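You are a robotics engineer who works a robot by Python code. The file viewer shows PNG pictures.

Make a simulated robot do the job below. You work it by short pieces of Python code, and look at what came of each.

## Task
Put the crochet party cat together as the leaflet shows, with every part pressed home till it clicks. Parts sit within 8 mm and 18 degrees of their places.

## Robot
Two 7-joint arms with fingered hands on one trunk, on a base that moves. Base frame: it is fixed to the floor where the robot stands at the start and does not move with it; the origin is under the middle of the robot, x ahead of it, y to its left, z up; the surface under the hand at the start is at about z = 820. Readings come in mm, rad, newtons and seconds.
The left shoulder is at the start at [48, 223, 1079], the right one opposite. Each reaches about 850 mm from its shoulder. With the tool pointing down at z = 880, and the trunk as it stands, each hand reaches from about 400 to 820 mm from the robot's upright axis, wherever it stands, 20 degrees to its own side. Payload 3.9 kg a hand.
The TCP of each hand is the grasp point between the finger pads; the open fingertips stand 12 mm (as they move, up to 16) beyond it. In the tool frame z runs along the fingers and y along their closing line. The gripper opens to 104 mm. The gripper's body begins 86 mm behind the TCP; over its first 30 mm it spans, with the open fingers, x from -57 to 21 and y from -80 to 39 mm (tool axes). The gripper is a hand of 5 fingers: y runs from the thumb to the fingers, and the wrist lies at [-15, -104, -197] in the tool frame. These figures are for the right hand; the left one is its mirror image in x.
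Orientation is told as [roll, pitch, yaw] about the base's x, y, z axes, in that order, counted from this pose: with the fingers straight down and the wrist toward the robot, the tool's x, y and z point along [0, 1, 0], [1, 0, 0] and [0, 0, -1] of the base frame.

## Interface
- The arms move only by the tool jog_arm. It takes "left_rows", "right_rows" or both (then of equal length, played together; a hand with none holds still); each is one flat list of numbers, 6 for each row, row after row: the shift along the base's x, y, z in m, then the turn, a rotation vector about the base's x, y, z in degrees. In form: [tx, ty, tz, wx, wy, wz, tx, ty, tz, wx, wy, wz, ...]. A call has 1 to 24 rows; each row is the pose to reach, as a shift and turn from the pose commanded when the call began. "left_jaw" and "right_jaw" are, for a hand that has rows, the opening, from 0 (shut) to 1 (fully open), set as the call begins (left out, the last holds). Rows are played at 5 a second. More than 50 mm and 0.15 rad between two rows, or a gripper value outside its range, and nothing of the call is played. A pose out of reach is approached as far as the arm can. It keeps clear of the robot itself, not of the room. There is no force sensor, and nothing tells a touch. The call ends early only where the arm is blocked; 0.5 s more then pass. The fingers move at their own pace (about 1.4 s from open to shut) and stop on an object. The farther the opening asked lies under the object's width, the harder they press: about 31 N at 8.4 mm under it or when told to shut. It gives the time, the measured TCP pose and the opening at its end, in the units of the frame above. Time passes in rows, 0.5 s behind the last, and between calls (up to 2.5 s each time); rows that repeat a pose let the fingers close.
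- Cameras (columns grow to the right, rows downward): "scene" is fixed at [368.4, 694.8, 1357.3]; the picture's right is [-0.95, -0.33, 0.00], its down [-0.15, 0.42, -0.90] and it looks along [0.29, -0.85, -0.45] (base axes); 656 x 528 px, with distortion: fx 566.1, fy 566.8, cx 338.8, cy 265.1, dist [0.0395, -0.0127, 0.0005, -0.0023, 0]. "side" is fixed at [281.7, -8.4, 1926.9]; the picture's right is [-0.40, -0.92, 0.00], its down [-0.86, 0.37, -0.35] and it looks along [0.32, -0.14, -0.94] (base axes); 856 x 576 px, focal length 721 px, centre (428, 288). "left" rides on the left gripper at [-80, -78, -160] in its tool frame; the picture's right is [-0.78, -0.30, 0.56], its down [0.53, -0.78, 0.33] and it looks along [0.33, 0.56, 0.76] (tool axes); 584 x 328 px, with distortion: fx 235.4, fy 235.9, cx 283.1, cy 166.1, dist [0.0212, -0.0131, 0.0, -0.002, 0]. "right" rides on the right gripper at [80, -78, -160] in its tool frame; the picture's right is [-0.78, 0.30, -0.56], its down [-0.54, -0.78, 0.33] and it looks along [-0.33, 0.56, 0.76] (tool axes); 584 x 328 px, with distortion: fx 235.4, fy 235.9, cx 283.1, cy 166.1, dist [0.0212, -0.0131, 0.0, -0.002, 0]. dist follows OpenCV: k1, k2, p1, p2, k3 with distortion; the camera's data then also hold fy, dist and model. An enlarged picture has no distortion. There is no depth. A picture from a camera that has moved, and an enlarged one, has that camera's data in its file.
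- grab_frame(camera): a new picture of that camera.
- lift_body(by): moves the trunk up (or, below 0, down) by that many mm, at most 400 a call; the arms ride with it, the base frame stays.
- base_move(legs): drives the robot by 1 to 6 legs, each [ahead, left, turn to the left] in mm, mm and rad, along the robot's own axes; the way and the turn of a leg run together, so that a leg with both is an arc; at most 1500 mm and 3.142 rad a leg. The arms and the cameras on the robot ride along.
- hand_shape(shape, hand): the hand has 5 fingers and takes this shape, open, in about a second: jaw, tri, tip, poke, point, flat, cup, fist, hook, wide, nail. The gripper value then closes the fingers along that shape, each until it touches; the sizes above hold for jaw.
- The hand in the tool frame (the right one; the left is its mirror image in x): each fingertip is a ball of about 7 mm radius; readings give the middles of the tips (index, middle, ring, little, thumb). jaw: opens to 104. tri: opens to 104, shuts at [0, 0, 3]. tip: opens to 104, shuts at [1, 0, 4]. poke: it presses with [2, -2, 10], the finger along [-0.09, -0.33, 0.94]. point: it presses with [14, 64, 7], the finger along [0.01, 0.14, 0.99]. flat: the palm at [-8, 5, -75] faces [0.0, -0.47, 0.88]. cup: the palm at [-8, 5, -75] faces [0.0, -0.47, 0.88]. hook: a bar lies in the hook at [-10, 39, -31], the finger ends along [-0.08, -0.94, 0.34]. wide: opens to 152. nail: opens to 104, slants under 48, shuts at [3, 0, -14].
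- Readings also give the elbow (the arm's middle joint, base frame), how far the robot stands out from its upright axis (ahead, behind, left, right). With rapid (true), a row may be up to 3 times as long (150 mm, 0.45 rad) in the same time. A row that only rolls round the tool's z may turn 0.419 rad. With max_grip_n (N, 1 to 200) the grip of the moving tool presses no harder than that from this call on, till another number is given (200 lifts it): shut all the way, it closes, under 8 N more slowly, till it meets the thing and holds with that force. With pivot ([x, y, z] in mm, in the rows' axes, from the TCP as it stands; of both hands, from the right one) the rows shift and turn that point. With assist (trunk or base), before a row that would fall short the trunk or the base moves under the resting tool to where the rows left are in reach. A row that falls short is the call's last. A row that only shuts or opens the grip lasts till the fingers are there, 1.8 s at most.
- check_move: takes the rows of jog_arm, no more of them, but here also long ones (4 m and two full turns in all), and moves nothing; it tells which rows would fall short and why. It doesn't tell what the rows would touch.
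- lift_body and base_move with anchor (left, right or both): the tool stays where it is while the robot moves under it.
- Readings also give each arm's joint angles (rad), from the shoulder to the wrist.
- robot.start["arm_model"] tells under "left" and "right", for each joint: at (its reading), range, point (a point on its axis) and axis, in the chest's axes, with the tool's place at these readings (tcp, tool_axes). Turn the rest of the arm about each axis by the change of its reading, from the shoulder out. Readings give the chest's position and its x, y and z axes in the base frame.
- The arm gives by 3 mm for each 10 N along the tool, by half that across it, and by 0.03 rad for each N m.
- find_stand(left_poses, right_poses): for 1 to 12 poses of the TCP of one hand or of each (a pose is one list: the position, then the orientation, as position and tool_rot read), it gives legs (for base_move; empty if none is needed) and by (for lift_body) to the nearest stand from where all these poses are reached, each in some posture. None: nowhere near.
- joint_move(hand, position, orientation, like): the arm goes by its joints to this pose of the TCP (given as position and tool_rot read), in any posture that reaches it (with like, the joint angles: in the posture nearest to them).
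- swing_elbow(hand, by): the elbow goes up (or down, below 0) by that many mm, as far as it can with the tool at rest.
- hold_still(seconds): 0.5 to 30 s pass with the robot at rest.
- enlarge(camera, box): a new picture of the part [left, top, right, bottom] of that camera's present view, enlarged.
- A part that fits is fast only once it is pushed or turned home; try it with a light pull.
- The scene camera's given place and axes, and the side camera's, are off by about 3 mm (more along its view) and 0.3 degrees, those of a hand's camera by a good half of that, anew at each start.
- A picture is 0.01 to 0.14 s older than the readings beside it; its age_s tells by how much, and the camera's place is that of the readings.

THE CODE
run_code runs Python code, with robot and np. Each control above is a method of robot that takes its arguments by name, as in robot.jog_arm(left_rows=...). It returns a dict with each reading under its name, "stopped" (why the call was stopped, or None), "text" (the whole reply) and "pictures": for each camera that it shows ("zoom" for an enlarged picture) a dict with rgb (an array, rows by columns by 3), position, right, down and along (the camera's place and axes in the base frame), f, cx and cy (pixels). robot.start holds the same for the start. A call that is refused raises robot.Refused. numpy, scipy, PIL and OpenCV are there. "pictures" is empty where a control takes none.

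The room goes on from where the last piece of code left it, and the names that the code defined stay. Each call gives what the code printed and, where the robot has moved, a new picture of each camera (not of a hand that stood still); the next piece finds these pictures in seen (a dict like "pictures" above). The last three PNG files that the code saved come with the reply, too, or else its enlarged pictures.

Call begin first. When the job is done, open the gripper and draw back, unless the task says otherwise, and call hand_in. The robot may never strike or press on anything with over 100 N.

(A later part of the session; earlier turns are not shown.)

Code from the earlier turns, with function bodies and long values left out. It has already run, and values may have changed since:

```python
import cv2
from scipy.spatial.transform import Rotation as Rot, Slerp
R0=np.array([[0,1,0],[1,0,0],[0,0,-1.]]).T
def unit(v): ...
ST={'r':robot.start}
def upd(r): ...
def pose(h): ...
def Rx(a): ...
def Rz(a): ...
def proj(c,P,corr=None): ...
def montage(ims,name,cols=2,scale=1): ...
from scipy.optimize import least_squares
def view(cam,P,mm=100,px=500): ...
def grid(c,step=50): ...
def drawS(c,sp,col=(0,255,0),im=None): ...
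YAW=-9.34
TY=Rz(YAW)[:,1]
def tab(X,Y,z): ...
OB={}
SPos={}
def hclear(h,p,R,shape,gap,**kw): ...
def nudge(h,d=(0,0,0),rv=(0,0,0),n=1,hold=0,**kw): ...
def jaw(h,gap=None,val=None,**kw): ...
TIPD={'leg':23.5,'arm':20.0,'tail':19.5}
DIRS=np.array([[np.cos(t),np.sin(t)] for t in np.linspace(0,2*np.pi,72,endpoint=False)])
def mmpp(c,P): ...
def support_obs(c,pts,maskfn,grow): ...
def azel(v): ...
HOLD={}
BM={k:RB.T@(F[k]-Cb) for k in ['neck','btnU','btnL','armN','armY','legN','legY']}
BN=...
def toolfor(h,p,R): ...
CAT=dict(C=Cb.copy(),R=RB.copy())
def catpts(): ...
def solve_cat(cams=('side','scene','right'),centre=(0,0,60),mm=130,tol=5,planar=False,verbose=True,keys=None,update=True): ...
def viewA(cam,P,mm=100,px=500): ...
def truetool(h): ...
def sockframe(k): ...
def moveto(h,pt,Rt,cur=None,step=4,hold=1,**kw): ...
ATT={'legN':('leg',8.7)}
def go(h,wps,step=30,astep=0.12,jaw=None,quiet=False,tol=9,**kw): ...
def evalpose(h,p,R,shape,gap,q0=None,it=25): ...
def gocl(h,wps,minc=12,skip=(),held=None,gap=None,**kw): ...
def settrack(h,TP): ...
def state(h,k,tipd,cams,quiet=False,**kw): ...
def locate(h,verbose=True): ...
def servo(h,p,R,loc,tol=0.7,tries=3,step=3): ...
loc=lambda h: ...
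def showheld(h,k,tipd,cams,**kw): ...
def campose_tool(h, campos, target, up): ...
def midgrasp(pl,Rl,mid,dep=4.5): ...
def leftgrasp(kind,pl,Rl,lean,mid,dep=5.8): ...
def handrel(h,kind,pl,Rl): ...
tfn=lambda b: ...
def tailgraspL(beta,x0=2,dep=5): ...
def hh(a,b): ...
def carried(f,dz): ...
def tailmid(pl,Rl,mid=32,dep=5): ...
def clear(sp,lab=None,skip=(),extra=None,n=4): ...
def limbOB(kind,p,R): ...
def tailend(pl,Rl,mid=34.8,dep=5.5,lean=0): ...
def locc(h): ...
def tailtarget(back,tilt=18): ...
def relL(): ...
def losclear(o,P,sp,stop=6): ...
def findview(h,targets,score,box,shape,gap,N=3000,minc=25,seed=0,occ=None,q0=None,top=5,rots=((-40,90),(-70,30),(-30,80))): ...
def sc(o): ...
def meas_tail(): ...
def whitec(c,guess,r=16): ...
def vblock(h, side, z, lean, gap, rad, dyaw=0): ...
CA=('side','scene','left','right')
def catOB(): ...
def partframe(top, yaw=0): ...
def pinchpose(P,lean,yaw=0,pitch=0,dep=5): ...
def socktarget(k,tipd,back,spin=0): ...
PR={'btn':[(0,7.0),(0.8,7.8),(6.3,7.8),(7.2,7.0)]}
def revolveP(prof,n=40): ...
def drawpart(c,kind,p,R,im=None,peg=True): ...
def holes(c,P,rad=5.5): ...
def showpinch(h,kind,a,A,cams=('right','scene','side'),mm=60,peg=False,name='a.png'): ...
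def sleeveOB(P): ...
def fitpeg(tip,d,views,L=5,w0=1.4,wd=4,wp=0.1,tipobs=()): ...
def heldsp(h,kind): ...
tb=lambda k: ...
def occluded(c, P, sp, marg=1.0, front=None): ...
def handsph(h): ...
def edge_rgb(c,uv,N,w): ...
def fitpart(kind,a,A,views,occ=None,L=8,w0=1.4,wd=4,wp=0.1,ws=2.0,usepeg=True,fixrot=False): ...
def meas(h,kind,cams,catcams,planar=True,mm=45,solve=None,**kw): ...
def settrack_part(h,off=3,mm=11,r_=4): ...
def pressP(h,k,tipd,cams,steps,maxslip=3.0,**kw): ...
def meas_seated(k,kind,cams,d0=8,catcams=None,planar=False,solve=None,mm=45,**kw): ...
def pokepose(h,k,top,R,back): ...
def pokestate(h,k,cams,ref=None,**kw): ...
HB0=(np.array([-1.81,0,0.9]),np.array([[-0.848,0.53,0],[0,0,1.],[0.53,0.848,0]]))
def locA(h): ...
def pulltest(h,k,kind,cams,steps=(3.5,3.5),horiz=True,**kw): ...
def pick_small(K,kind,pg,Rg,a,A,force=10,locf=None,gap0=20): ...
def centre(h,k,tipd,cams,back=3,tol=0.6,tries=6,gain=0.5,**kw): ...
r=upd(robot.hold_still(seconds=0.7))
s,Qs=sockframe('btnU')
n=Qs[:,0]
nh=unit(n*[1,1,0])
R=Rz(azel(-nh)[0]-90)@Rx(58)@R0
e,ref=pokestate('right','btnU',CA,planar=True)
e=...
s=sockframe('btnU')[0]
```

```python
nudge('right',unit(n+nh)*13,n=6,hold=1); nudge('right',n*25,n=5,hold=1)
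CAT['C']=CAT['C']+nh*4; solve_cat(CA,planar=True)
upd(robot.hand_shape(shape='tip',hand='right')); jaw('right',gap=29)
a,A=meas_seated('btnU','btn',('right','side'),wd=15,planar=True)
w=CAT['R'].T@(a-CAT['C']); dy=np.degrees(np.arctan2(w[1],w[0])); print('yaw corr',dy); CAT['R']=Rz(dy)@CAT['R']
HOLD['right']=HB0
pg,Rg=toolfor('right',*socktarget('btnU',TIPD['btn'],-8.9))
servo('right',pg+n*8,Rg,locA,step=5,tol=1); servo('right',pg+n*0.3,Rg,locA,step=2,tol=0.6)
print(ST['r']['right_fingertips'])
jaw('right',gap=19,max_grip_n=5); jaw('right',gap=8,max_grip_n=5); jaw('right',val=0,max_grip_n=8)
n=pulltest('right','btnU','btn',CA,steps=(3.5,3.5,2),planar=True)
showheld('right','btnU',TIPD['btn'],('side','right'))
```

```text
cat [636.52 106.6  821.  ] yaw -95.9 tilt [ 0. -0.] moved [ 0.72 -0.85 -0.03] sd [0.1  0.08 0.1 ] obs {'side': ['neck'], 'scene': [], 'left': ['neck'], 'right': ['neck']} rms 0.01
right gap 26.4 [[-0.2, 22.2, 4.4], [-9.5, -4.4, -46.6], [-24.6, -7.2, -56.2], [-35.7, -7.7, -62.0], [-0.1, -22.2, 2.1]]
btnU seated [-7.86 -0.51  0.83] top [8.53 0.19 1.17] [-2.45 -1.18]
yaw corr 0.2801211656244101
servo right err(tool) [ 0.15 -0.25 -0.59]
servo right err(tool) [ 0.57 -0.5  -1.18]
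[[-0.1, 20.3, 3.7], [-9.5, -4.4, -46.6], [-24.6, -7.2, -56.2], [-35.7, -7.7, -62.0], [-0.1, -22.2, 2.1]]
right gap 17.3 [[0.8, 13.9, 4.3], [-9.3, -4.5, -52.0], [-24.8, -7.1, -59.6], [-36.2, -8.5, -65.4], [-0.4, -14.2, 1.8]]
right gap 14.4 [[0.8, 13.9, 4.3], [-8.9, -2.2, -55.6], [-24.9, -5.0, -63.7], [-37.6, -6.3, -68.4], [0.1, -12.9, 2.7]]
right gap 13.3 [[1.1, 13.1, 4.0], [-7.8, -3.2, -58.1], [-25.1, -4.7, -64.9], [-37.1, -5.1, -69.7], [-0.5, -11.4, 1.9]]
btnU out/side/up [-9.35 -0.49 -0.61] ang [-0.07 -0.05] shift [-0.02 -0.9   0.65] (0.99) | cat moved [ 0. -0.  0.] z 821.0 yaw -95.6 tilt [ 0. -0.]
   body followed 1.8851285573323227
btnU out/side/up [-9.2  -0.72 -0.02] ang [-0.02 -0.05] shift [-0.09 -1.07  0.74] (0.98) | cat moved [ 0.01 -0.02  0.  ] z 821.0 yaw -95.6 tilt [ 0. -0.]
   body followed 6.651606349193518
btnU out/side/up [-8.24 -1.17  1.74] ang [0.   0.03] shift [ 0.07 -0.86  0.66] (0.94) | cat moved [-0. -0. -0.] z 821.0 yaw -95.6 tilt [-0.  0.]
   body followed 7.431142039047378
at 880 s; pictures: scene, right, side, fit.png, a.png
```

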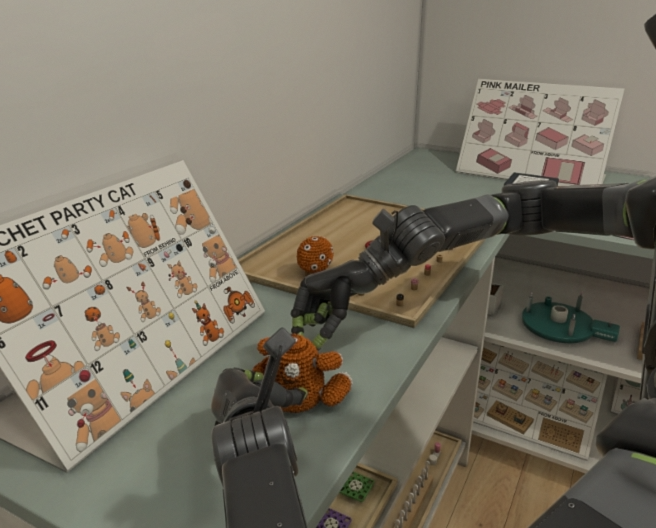

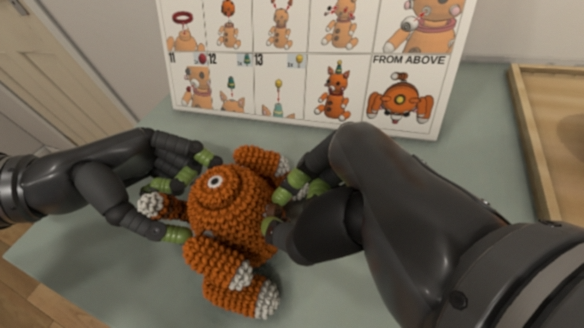

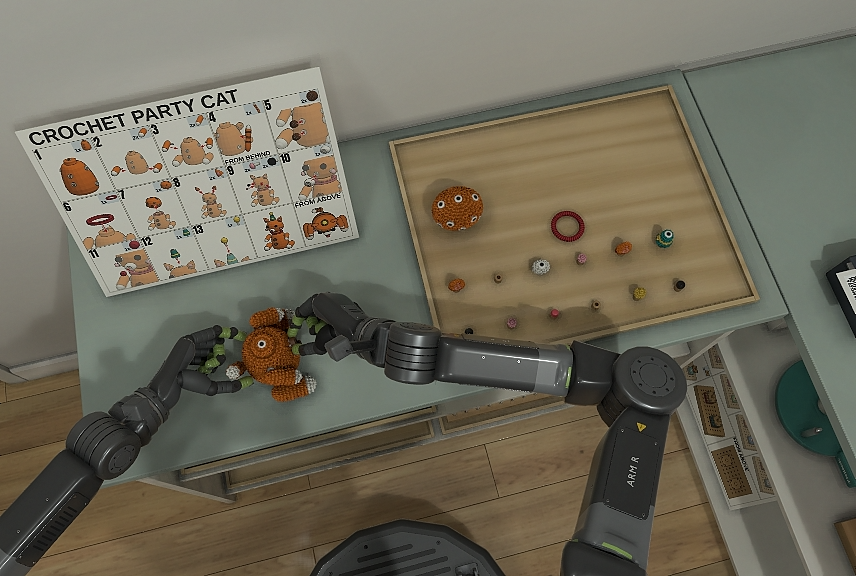

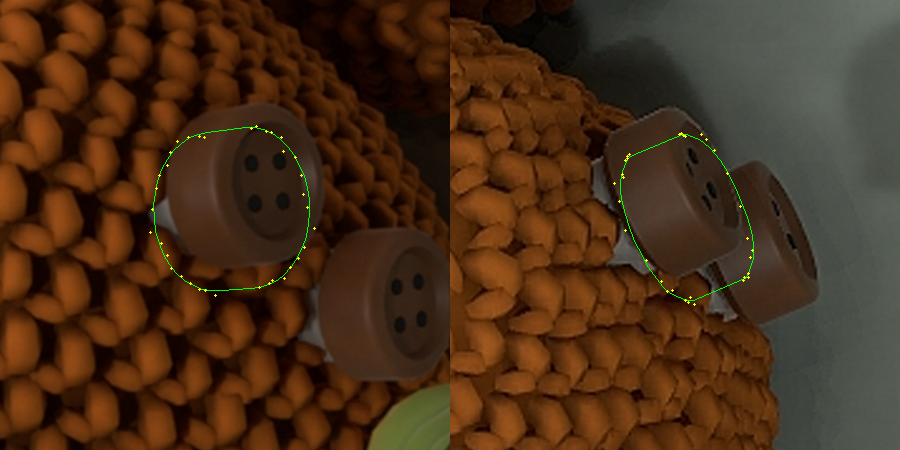

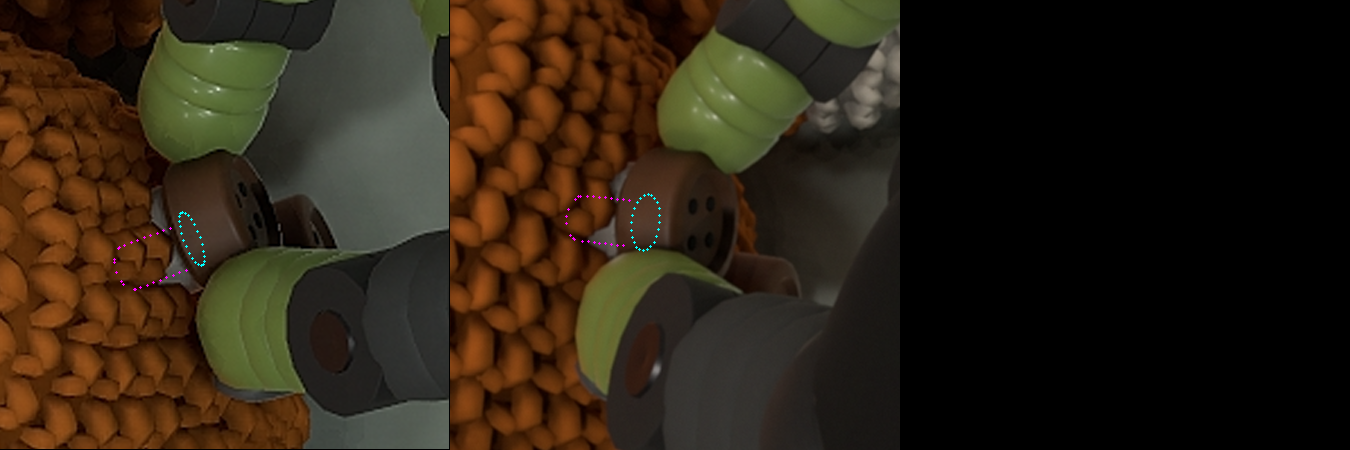

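```python
nudge('right',-n*5.5,n=4,hold=2); CAT['C']=CAT['C']-n*5
jaw('right',gap=20); jaw('right',gap=32)
nudge('right',n*35+np.array([0,0,15]),n=6)
nudge('left',-n*50+np.array([0,0,8]),n=9); p,R=pose('left'); go('left',[(p-n*40+np.array([0,0,50]),R)],step=20)
p,R=pose('right'); go('right',[(p+n*30+np.array([0,0,60]),R)],step=20)
solve_cat(CA,planar=True)
ATT['btnU']=('sph',[list(BM['btnU']+BN['btnU']*3)+[6]])
def btn_yaw(cams=('side','right'),rng=np.arange(-10,10.1,0.5),show=True):
    vv=[viewA(c,CAT['C']+CAT['R']@np.array([43,0,52]),70,500) for c in cams]; R00=CAT['R'].copy(); sc=[]
    ms=[]
    for c in vv:
        f=cv2.GaussianBlur(c['rgb'],(0,0),1.5).astype(float); r_=f[...,0]/(f[...,2]+1); ms.append((r_>1.5)&(r_<3.2)&(f[...,0]/(f[...,1]+1)>1.3))
    for d_ in rng:
        CAT['R']=Rz(d_)@R00; s_=0
        for c,m in zip(vv,ms):
            mk=np.zeros(m.shape,np.uint8)
            for k in ('btnU','btnL'):
                a,A=socktarget(k,TIPD['btn'],-8.9); cv2.fillConvexPoly(mk,cv2.convexHull(np.round(proj(c,revolveP(PR['btn'])@A.T+a)).astype(np.int32)),1)
            s_+=(m&(mk>0)).sum()/mk.sum()
        sc.append(s_)
    d_=rng[int(np.argmax(sc))]; CAT['R']=Rz(d_)@R00; print('yaw corr',d_,max(sc),azel(CAT['R'][:,0]))
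    if show: montage([drawpart(c,'btn',*socktarget('btnU',TIPD['btn'],-8.9),im=drawpart(c,'btn',*socktarget('btnL',TIPD['btn'],-8.9),peg=False),peg=False) for c in vv],'b.png',len(vv))
btn_yaw(); catOB()
vs=[view(c,SPos['collar'],90,500) for c in ('side','scene')]
montage([grid(c) for c in vs],'a.png',2)
```

```text
right gap 17.6 [[0.4, 15.1, 4.0], [-7.5, -1.4, -58.0], [-23.6, -5.2, -63.6], [-37.3, -5.2, -69.7], [-0.3, -16.1, 2.1]]
right gap 31.3 [[0.4, 22.5, 4.4], [-8.7, -5.7, -48.3], [-25.5, -6.1, -57.5], [-35.5, -9.2, -61.9], [-0.9, -22.4, 2.0]]
left at [652.3 227.7 927.4] err [ 0.91 -0.69  1.5 ] [-0.06  0.01  0.  ] gap 56.2 q [ 1.1   1.28 -1.1   1.89  2.04 -0.47  0.5 ]
right at [624.8  -6.9 965.5] err [ 2.17  0.84 -1.1 ] [0. 0. 0.] gap 31.4 q [ 1.45  0.84 -1.27  2.    1.12 -0.81  1.46]
cat [635.25 102.95 821.01] yaw -95.6 tilt [-0. -0.] moved [-0.16 -1.19  0.02] sd [0.07 0.08 0.07] obs {'side': ['neck'], 'scene': ['neck'], 'left': ['neck'], 'right': ['neck']} rms 0.01
yaw corr 1.5 1.7645421033070376 [-94.1  -0. ]
at 890 s; pictures: scene, right, left, side, b.png, a.png
```

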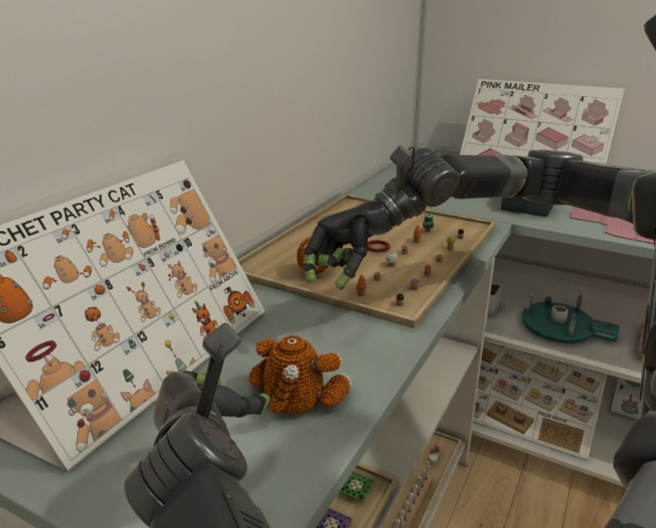

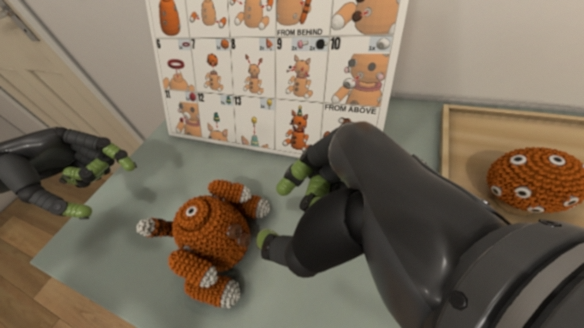

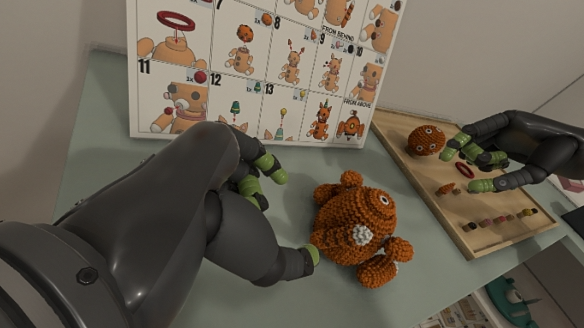

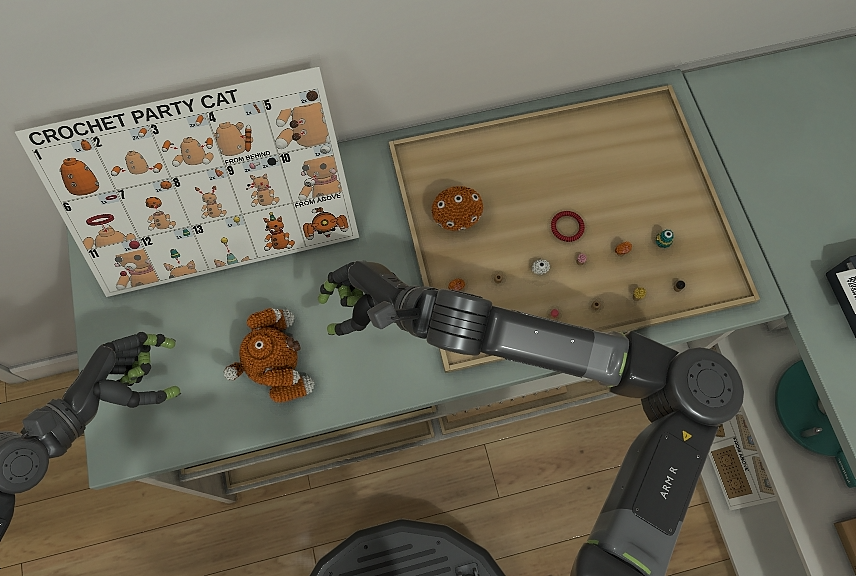

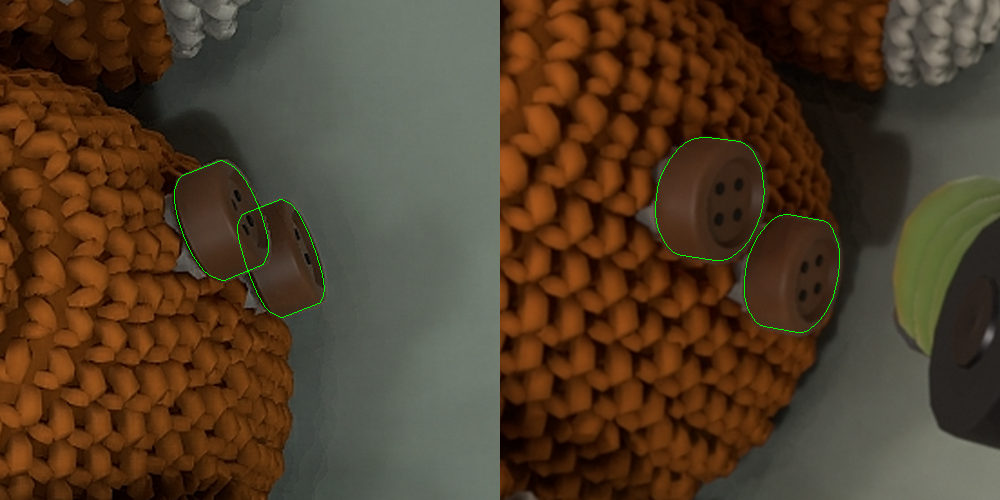

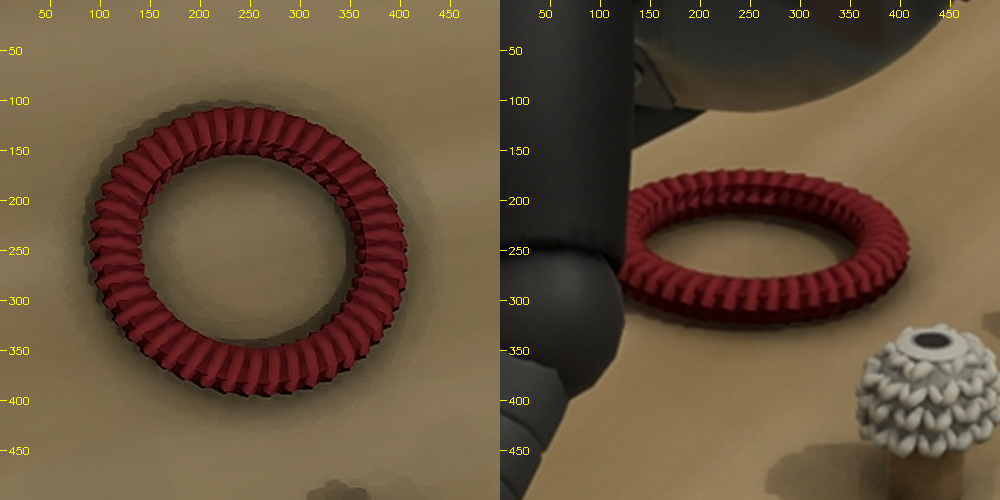

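```python
def redmask(c):
    f=cv2.GaussianBlur(c['rgb'],(0,0),1).astype(float); return (f[...,0]>2.0*f[...,1])&(f[...,1]<f[...,2]*1.45+3)&(f[...,0]>28)
def torus(Rm,ra,rb,n=60,m=12):
    t=np.linspace(0,2*np.pi,n,endpoint=False)[:,None]; u=np.linspace(0,2*np.pi,m,endpoint=False)[None,:]
    return np.stack([(Rm+ra*np.cos(u))*np.cos(t),(Rm+ra*np.cos(u))*np.sin(t),rb*np.sin(u)+0*t],-1).reshape(-1,3)
def fitring(C,views,free=False,tilt=False,occ=None,dims=(24.2,4.3,4.0)):
    obs=[]
    for c in views:
        W=torus(*dims)+C; s=support_obs(c,W,redmask,5); i=(proj(c,W)@DIRS.T).argmax(0)
        w=np.ones(len(DIRS)) if occ is None else (~occluded(c,W[i],occ,2,front=5))*1.0
        if s is not None: obs.append((c,s,w))
    def res(x):
        W=torus(dims[0]+x[5],dims[1],dims[2]+x[6])@Rot.from_rotvec([x[3],x[4],0]).as_matrix().T+C+x[:3]; r=[]
        for c,s,w in obs: r+=list(((proj(c,W)@DIRS.T).max(0)-s)*mmpp(c,C)*2*w)
        r=np.array(r); r=np.sign(r)*np.sqrt(np.log1p(r*r))
        return np.r_[r,x[3:5]*(3 if tilt else 1000),x[5:]*(0.3 if free else 100),x[:3]*0.02]
    x=least_squares(res,np.zeros(7),x_scale=[1,1,1,.03,.03,1,1]).x; Q=Rot.from_rotvec([x[3],x[4],0]).as_matrix()
    print('ring',C+x[:3],'tilt',np.degrees(x[3:5]),'dims',dims[0]+x[5],dims[2]+x[6])
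    ims=[]
    for c in views:
        im=np.ascontiguousarray(c['rgb']).copy(); cv2.polylines(im,[cv2.convexHull(np.round(proj(c,torus(dims[0]+x[5],dims[1],dims[2]+x[6])@Q.T+C+x[:3])).astype(np.int32))],True,(0,255,0),1); ims.append(im)
    montage(ims,'fit.png',len(ims)); return C+x[:3],Q
CC,_=fitring(SPos['collar'],vs,free=True,occ=handsph('right'))
for yaw in (-20,0,15,30,45,60):
    R=Rz(YAW+yaw)@R0; p=np.r_[CC[:2],840]
    print(yaw,hclear('right',p,R,'tri',70,skip=('collar','tray','table'),n=2),evalpose('right',p,R,'tri',70)[:3])
```

```text
ring [ 656.4  -426.99  832.29] tilt [0. 0.] dims 24.048551351911083 3.7065992424464773
-20 [(12.7, 'chkA', 'ttip'), (34.5, 'muz', 'ttip')] (array([ 1.4 ,  1.06, -1.31,  1.39,  0.99, -1.06,  0.79]), np.float64(0.0006610440899191253), np.float64(0.9431269637186768))
0 [(5.1, 'chkA', 'ttip'), (48.7, 'muz', 'ttip')] (array([ 1.37,  1.09, -1.25,  1.32,  1.26, -0.93,  0.27]), np.float64(0.0007009454467571882), np.float64(1.0739748524534343))
15 [(9.0, 'chkA', 'ttip'), (38.7, 'earB', 't')] (array([ 1.34,  1.07, -1.2 ,  1.2 ,  1.51, -0.94, -0.18]), np.float64(0.000994642092053206), np.float64(1.0669738702743938))
30 [(18.4, 'chkA', 'ttip'), (30.6, 'earB', 't')] (array([ 1.33,  1.01, -1.12,  1.05,  1.69, -1.05, -0.61]), np.float64(0.0017077672698912207), np.float64(0.9536900348208339))
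45 [(27.5, 'earB', 't'), (29.8, 'chkA', 'ttip')] (array([ 1.36,  0.91, -1.05,  0.83,  1.78, -1.24, -1.  ]), np.float64(0.0020995645082705966), np.float64(0.771576595704448))
60 [(30.4, 'earB', 't'), (41.2, 'chkA', 'ttip')] (array([ 1.44,  0.76, -1.04,  0.5 ,  1.8 , -1.45, -1.38]), np.float64(0.0037225933560341828), np.float64(0.46988480741692296))
at 890 s; pictures: fit.png
```

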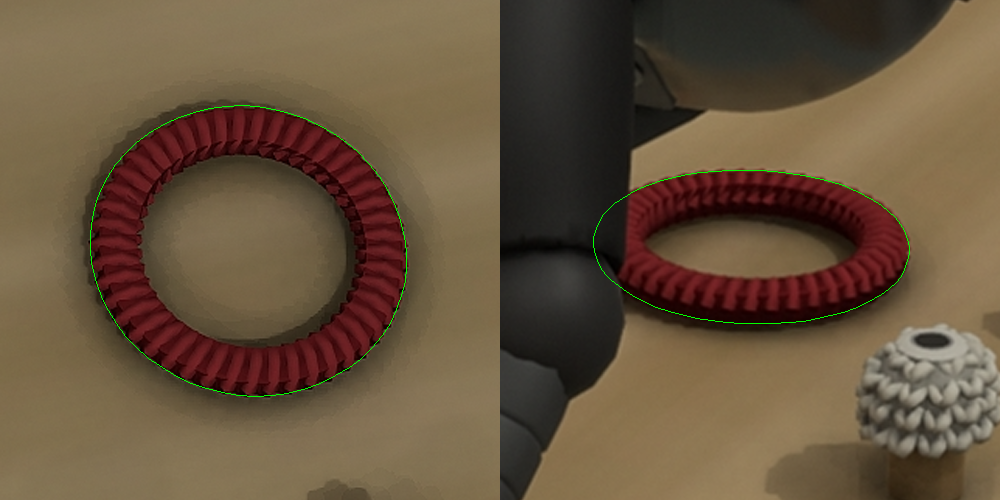

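```python
upd(robot.hand_shape(shape='tri',hand='right')); jaw('right',gap=68)
Rg=Rz(YAW+25)@R0; pg=np.r_[CC[:2],840.3]
gocl('right',[(tab(650,-100,990),Rz(YAW+10)@R0),(pg+[0,0,120],Rg),(pg+[0,0,30],Rg)],step=20,astep=0.1,skip=('collar',))
locate('right')
servo('right',pg+[0,0,10],Rg,loc,step=5,tol=1.0)
servo('right',pg+[0,0,0.6],Rg,loc,step=2,tol=0.7)
def showring(C,Q=np.eye(3),cams=('right','scene','side'),name='a.png',h='right',mm=110):
    p,R=truetool(h); tips=np.array(ST['r'][h+'_fingertips'])@R.T+p; ims=[]
    for cam in cams:
        c=viewA(cam,C,mm,450); im=np.ascontiguousarray(c['rgb']).copy()
        cv2.polylines(im,[cv2.convexHull(np.round(proj(c,torus(24.05,4.3,3.7)@Q.T+C)).astype(np.int32))],True,(0,255,0),1)
        ims.append(drawS(c,np.c_[tips,[7]*5][[0,1,4]],im=im,col=(255,255,0)))
    montage(ims,name,len(ims)); print('tips z',tips[[0,1,4],2])
showring(CC)
```

```text
right gap 68.0 [[8.7, 42.3, 4.4], [-9.6, 43.1, 4.0], [-24.8, -6.4, -56.4], [-36.2, -8.2, -60.3], [0.1, -42.0, 3.2]]
clear [(26.5, 'chkA', 'ttip', 26), (31.8, 'tray', 'mtip', 26), (38.3, 'table', 'mtip', 26)]
right at [ 658.6 -427.1  870.1] err [-2.2   0.11  0.2 ] [-0.06 -0.02 -0.21] gap 67.1 q [ 1.52  1.06 -1.34  1.13  1.72 -1.01 -0.45]
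locate ['earN', 'eyeN', 'muz', 'chkN', 'muzTop'] [ 0.63 -0.29 -0.61] rms 0.03
servo right err(tool) [-0.36 -0.4  -0.61]
servo right err(tool) [-0.53 -0.36 -0.87]
tips z [835.71 835.57 836.88]
at 904 s; pictures: scene, right, side, a.png
```

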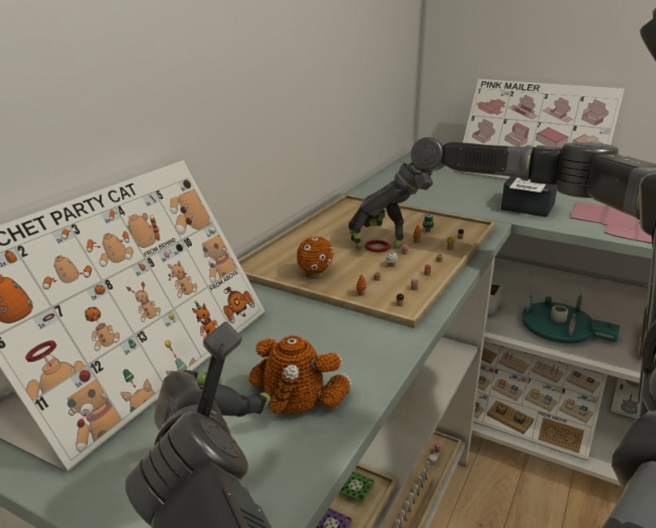

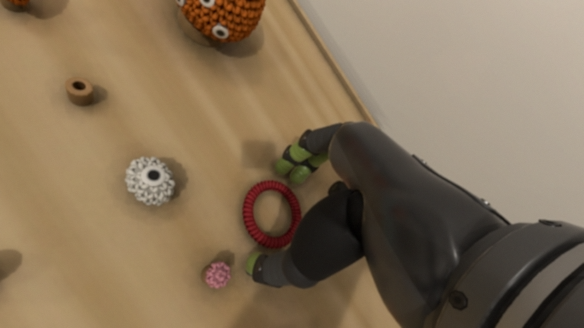

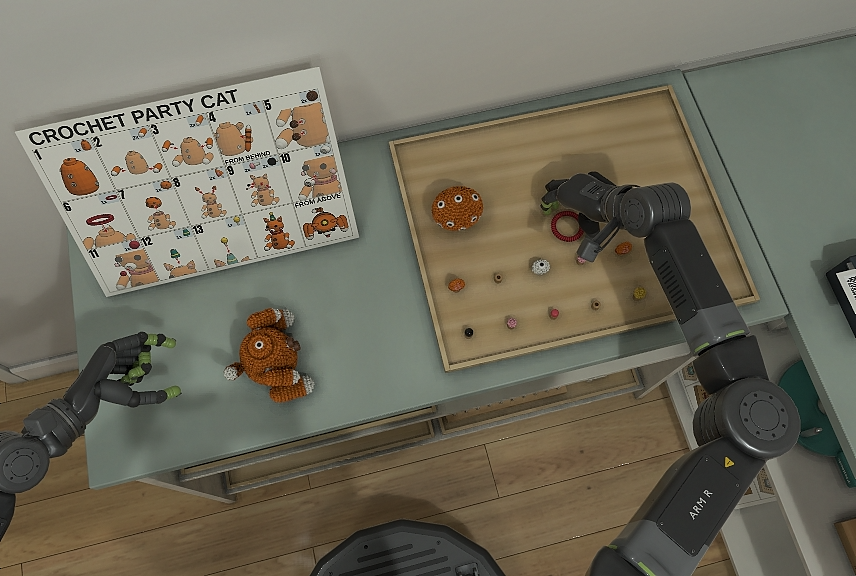

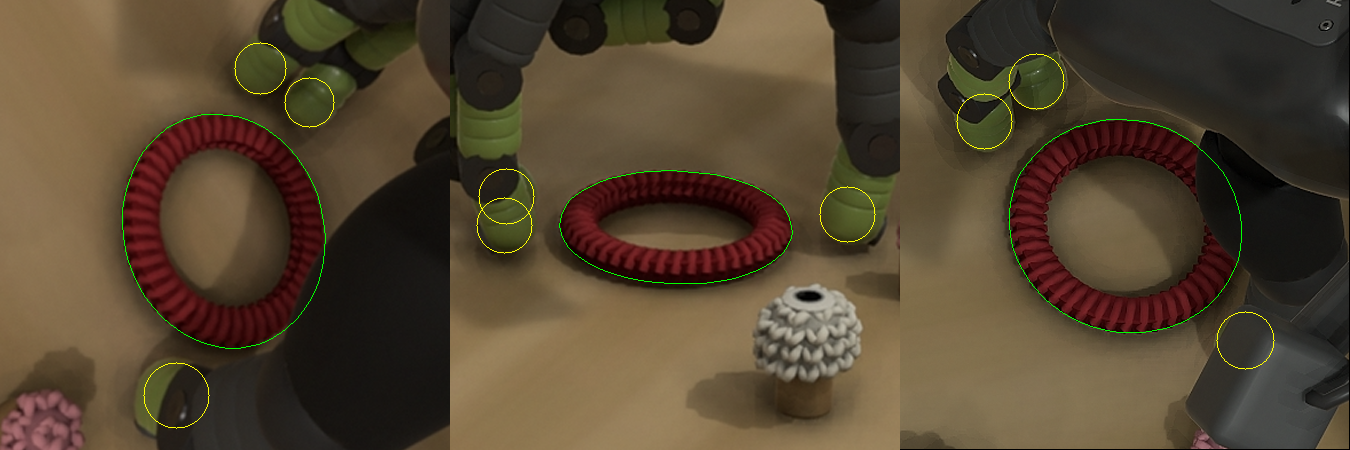

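```python
nudge('right',(0,0,-0.7),hold=2)
jaw('right',gap=44,max_grip_n=5)
p,R=loc('right'); tC=R.T@(CC-p); print(tC)
showring(CC)
nudge('right',(0,0,15),n=5,hold=3); print(ST['r']['right_finger_gap'],ST['r']['right_fingertips'])
p,R=loc('right'); vv=[viewA(c,p+R@tC,100,450) for c in ('right','scene','side')]
C2,Q2=fitring(p+R@tC,vv,tilt=True,occ=handsph('right'),dims=(24.05,4.3,3.7)); print(R.T@(C2-p))
```

```text
right gap 51.3 [[8.6, 33.2, 4.2], [-9.1, 33.3, 4.0], [-24.8, -7.4, -60.6], [-36.9, -6.6, -66.4], [-0.2, -34.0, 2.9]]
[-0.46 -0.15  8.07]
tips z [836.13 836.3  837.5 ]
51.4 [[8.6, 33.2, 4.2], [-9.1, 33.3, 4.0], [-24.2, -5.0, -63.7], [-37.3, -5.8, -68.3], [0.9, -34.2, 2.2]]
ring [ 655.81 -427.02  847.06] tilt [-0.44  0.37] dims 24.049274678928157 3.7003621583980864
[ 0.03 -0.98  7.63]
at 908 s; pictures: scene, right, side, a.png, fit.png
```

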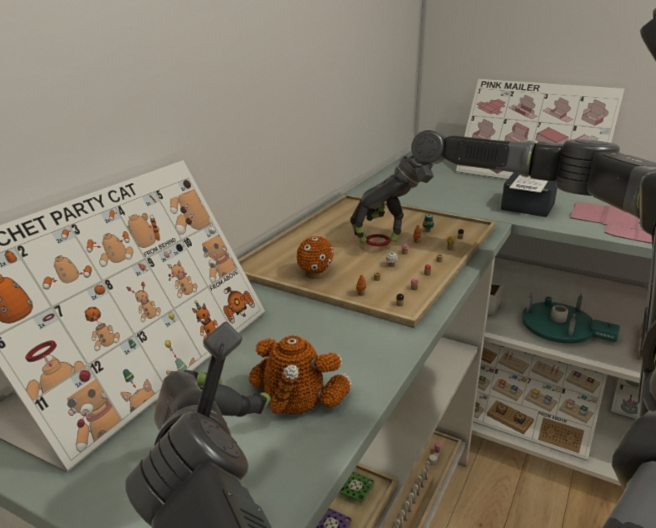

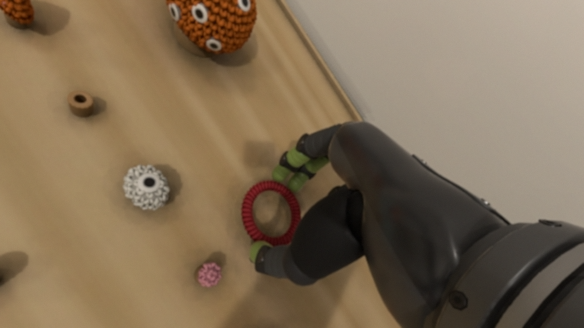

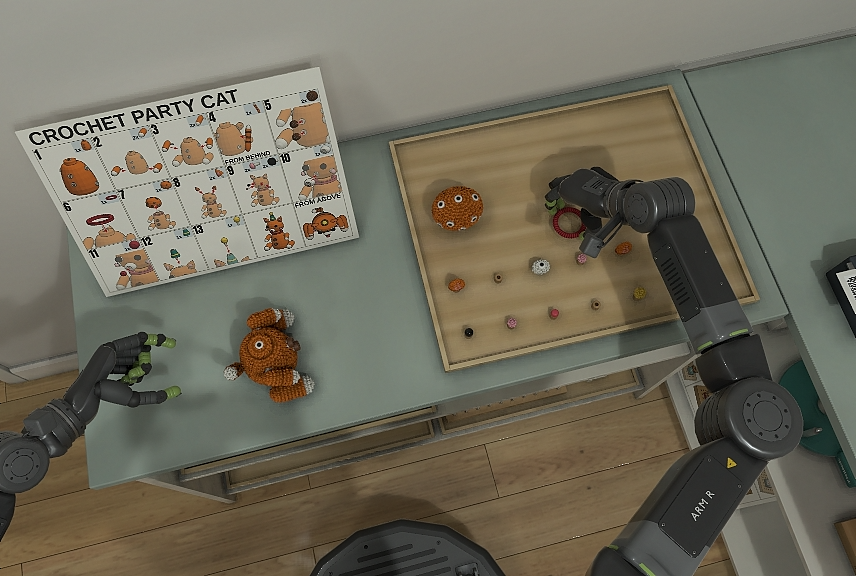

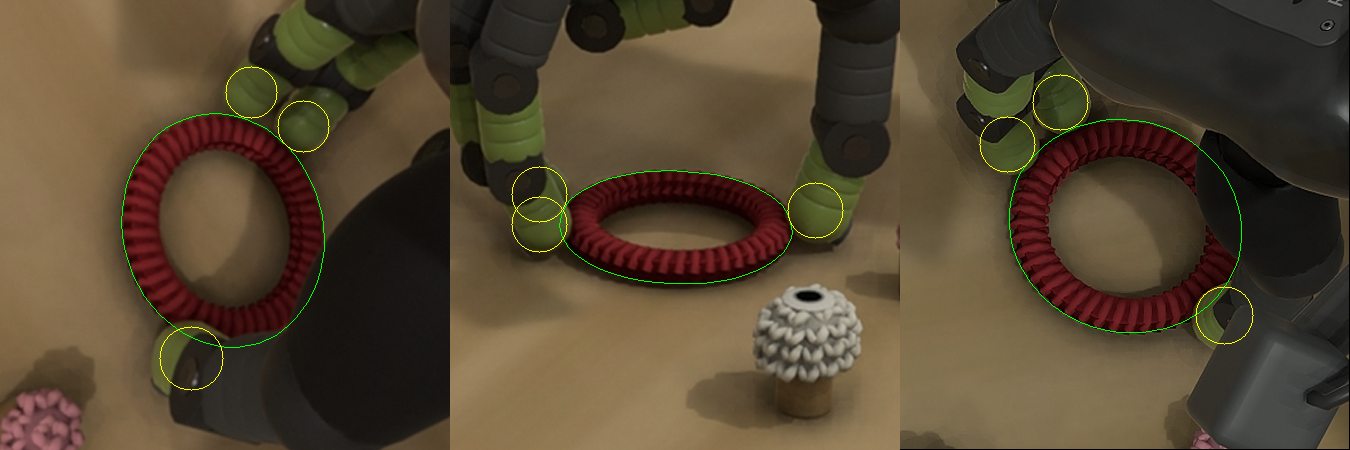

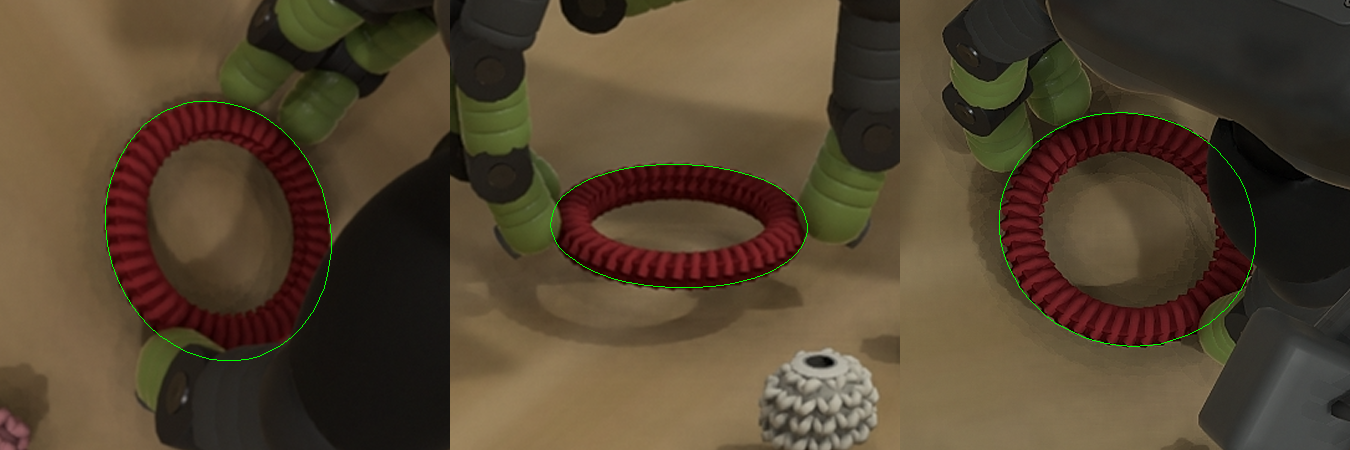

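```python
tC=R.T@(C2-p); del OB['collar']; catOB()
ca=azel(CAT['R'][:,0])[0]
for d_ in (-20,0,20,35,50):
    R_=Rz(ca+90+d_)@R0; p_=CAT['C']+[0,0,89]-R_@tC
    print(d_,hclear('right',p_,R_,'tri',62,n=1),evalpose('right',p_,R_,'tri',60)[:3])
Rn=Rz(ca+90+30)@R0; pn=CAT['C']+[0,0,118]-Rn@tC
held=np.c_[torus(24,0,0,16,1)+tC,[4.3]*16]
p,R=pose('right')
gocl('right',[(p+[0,0,120],R),(pn+[0,0,35]-TY*60,Rn),(pn+[0,0,20],Rn),(pn,Rn)],held=held,step=18,astep=0.08,minc=8)
solve_cat(CA,planar=True)
p,R=truetool('right'); vv=[viewA(c,p+R@tC,100,450) for c in ('right','scene','left','side')]
C2,Q2=fitring(p+R@tC,vv,tilt=True,occ=handsph('right'),dims=(24.05,4.3,3.7)); print(R.T@(C2-p),C2-CAT['C'])
```

```text
-20 [(1.4, 'body', 'itip')] (array([ 1.91,  0.02, -1.73,  1.56,  1.16, -1.57,  1.82]), np.float64(0.0018290514454783477), np.float64(0.42409046020852265))
0 [(0.9, 'body', 'ttip')] (array([ 1.77,  0.14, -1.57,  1.66,  1.01, -1.49,  1.46]), np.float64(0.0035465784646367873), np.float64(0.5162641854825216))
20 [(0.3, 'body', 'mtip')] (array([ 1.7 ,  0.23, -1.49,  1.69,  1.02, -1.32,  1.08]), np.float64(0.0007876609607965703), np.float64(0.6364161083011871))
35 [(6.1, 'body', 'mtip')] (array([ 1.65,  0.28, -1.44,  1.67,  1.12, -1.2 ,  0.75]), np.float64(0.0003495888269194873), np.float64(0.6821872372852347))
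50 [(9.1, 'body', 'ttip')] (array([ 1.61,  0.3 , -1.38,  1.62,  1.28, -1.13,  0.38]), np.float64(0.00033764145579856026), np.float64(0.7019039362375366))
clear [(18.0, 'body', 'held', 34), (33.4, 'chkA', 'ttip', 0), (35.5, 'tray', 'held', 0)]
right at [636.7 101.8 945.5] err [-0.56  1.56  1.15] [-0.02  0.05  0.4 ] gap 51.1 q [ 1.75  0.28 -1.48  1.69  1.16 -1.23  0.88]
cat [634.89 102.89 821.  ] yaw -94.1 tilt [-0. -0.] moved [-0.36 -0.06 -0.01] sd [0.88 0.79 0.1 ] obs {'side': [], 'scene': [], 'left': [], 'right': ['neck']} rms 0.0
ring [636.9  101.74 937.31] tilt [-1.6  -0.32] dims 24.048200673044732 3.7001690401856338
[-0.   -0.82  7.26] [  2.02  -1.15 116.31]
at 918 s; pictures: scene, right, side, fit.png
```

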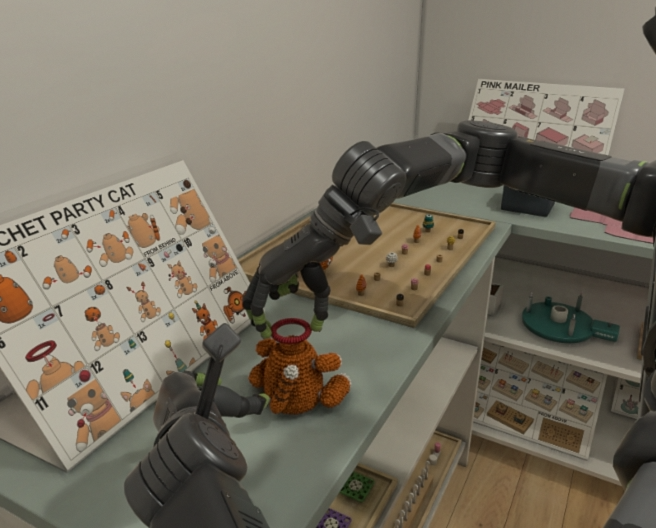

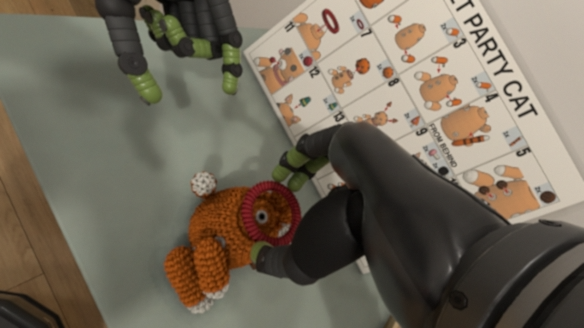

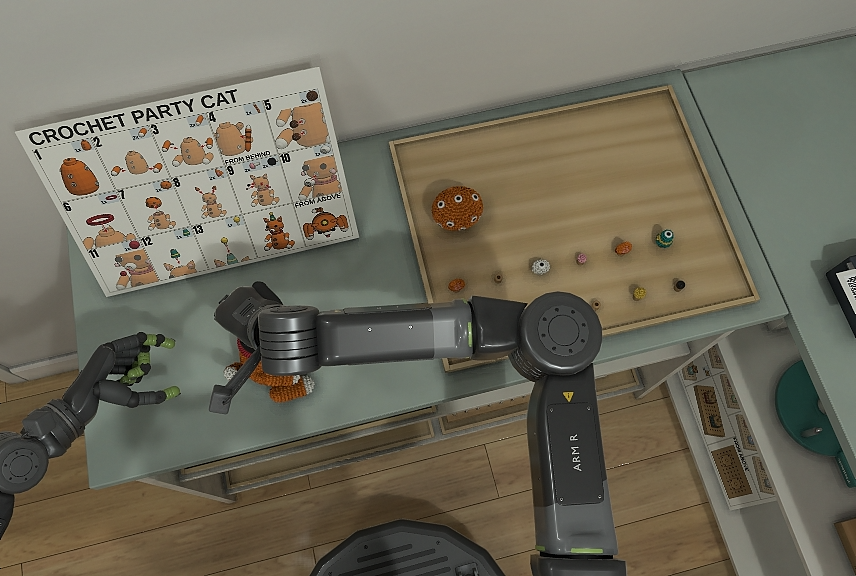

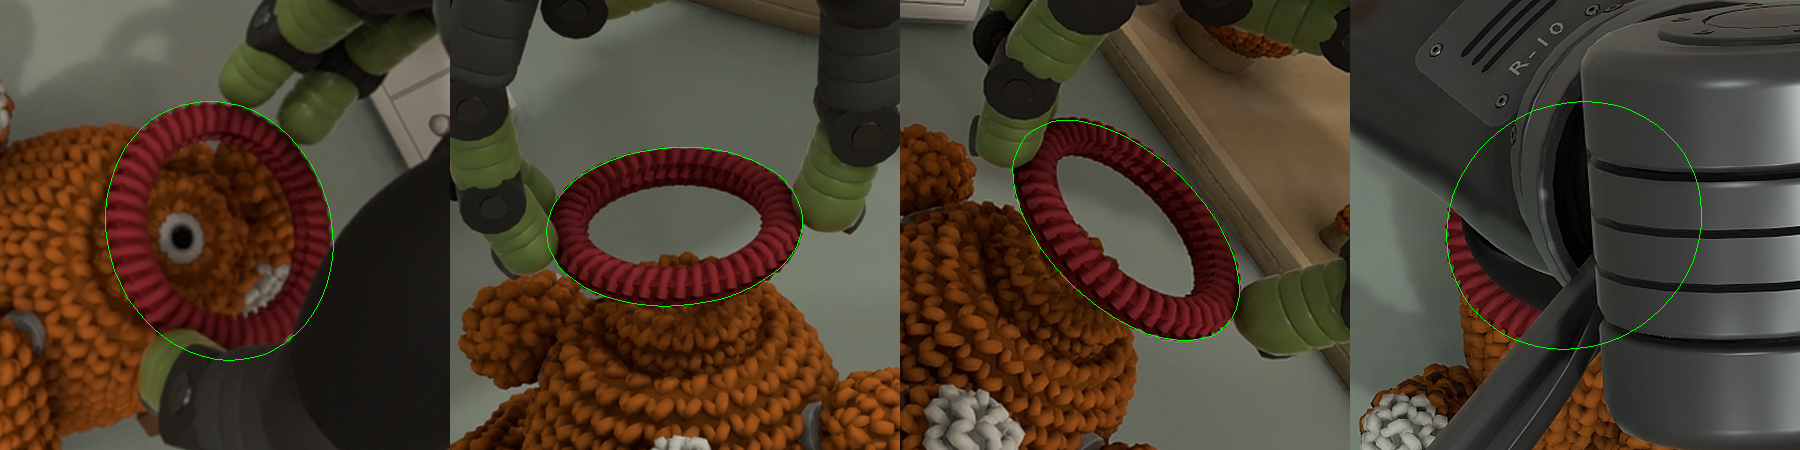

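```python
tC=R.T@(C2-p); Rn=Rz(ca+90+45)@R0
def ringstate():
    global tC
    solve_cat(CA,planar=True,verbose=False); p,R=truetool('right'); vv=[viewA(c,p+R@tC,100,450) for c in ('right','scene','left')]
    C2,Q2=fitring(p+R@tC,vv,tilt=True,occ=handsph('right'),dims=(24.05,4.3,3.7)); tC=R.T@(C2-p); print('   in hand',tC,'on cat',CAT['R'].T@(C2-CAT['C']),'cat',CAT['C'],'gap',ST['r']['right_finger_gap']); return C2
for z in (107,99,95):
    moveto('right',CAT['C']+[0,0,z]-Rn@tC,Rn,step=3,hold=2); C2=ringstate()
for i in range(3):
    nudge('right',np.r_[(CAT['C']-C2)[:2]*0.4,-2],n=2,hold=2); C2=ringstate()
```

```text
ring [633.95 103.08 929.5 ] tilt [-1.79 -0.34] dims 24.0494059137762 3.6998995823679715
   in hand [-0.28 -0.56  8.32] on cat [ -0.01  -1.37 108.48] cat [635.31 102.97 821.03] gap 51.1
ring [635.03 103.45 918.97] tilt [-1.76 -0.69] dims 24.050197298784486 3.700097325800948
   in hand [-0.45 -0.33  8.86] on cat [-0.6  -0.38 97.98] cat [635.36 102.83 821.  ] gap 51.1
ring [635.98 102.45 916.49] tilt [-1.77 -0.54] dims 24.04980688599816 3.700061107395326
   in hand [-0.29 -0.49  8.45] on cat [ 0.34  0.66 95.5 ] cat [635.35 102.83 820.99] gap 51.1
ring [635.53 102.42 914.29] tilt [-0.86 -0.09] dims 24.049722359523898 3.6999755805939523
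   in hand [-0.21 -0.67  8.23] on cat [ 0.27  0.17 93.32] cat [635.38 102.7  820.97] gap 51.1
ring [635.18 102.55 914.11] tilt [-0.99  0.21] dims 24.04959656094413 3.699892316254673
   in hand [-0.05 -1.07  7.  ] on cat [ 0.31  0.05 93.11] cat [635.16 102.86 821.  ] gap 50.9
ring [635.32 102.68 914.3 ] tilt [-0.96  0.18] dims 24.050091252826387 3.7000522721767224
   in hand [-0.47 -0.33  8.08] on cat [ 0.11 -0.01 93.31] cat [635.33 102.79 820.99] gap 51.3
at 925 s; pictures: scene, right, side, fit.png
```

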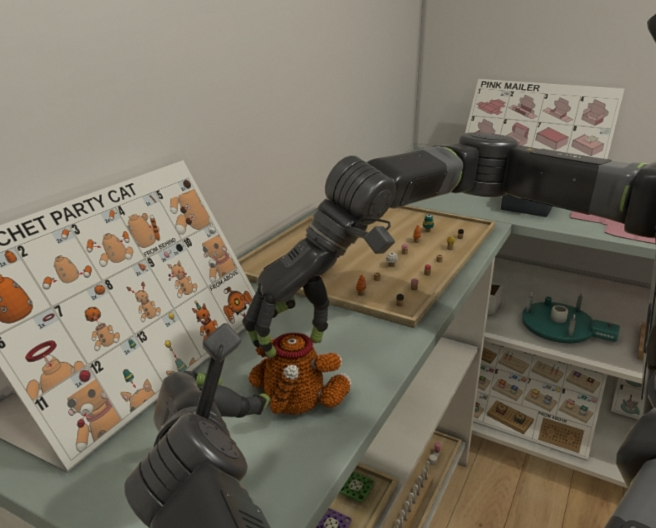

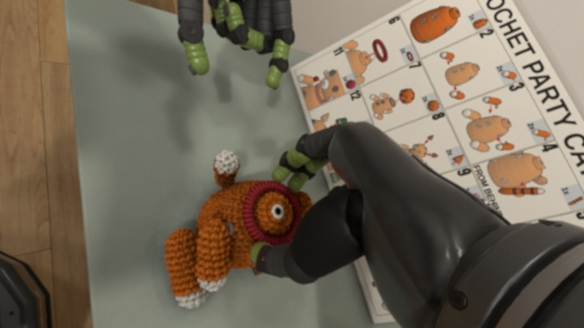

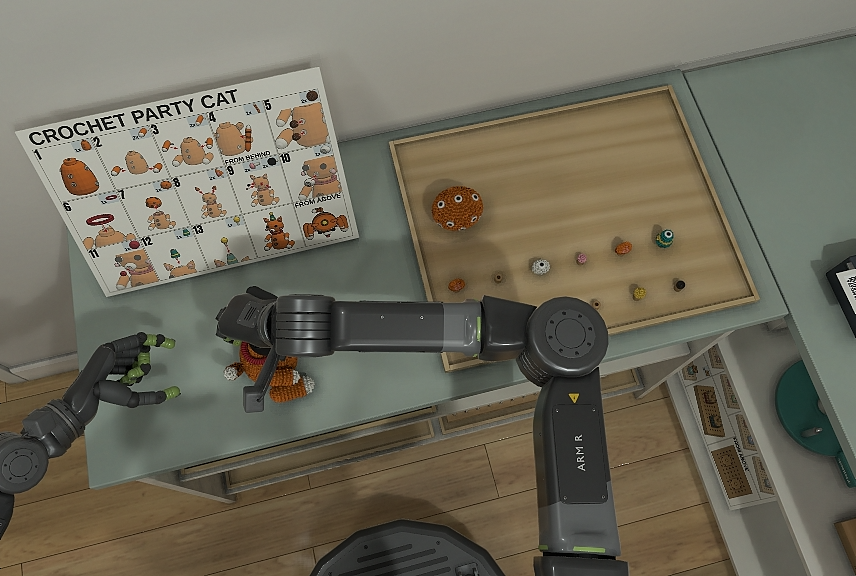

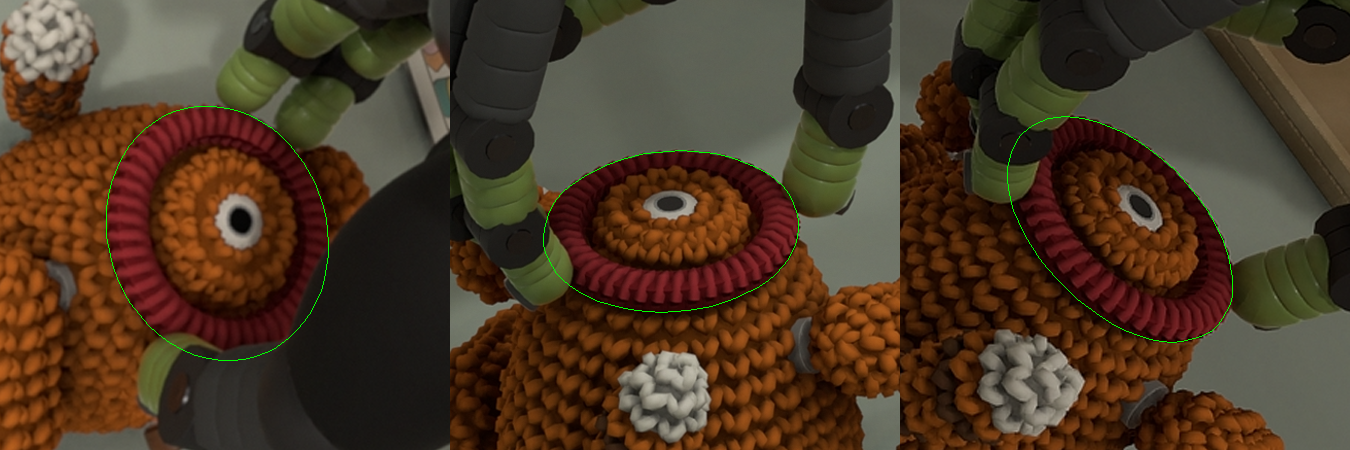

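```python
nudge('right',(0,0,-1.5),n=1,hold=3); C2=ringstate()
nudge('right',(0,0,5.5),n=3,hold=2); C2=ringstate()
nudge('right',(0,0,4),n=3,hold=2)
solve_cat(CA); 
p,R=truetool('right'); vv=[viewA(c,p+R@tC,100,450) for c in ('right','scene','left')]
C2,Q2=fitring(p+R@tC,vv,tilt=True,occ=handsph('right'),dims=(24.05,4.3,3.7)); print(C2-catpts()['neck'], catpts()['neck'])
```

```text
ring [635.4  102.53 914.14] tilt [-1.11  0.3 ] dims 24.049961126170977 3.700000932999828
   in hand [ 0.22 -1.16  6.26] on cat [ 0.24  0.06 93.16] cat [635.36 102.77 820.98] gap 51.4
ring [635.57 103.35 914.28] tilt [-1.11 -0.02] dims 24.049915030683913 3.699984172179221
   in hand [-0.01 -0.79  7.54] on cat [-0.63  0.16 93.3 ] cat [635.37 102.73 820.98] gap 51.4
cat [635.62 102.12 820.42] yaw -94.1 tilt [ 0.02 -0.05] moved [ 0.25 -0.61 -0.55] sd [2.83 2.89 0.56] obs {'side': [], 'scene': ['neck'], 'left': ['neck'], 'right': ['neck']} rms 0.0
ring [635.71 102.42 918.07] tilt [-0.76  0.34] dims 24.050134796003295 3.7001130165408216
[ 0.05  0.38 -2.59] [635.66 102.04 920.65]
at 928 s; pictures: scene, right, side, fit.png
```

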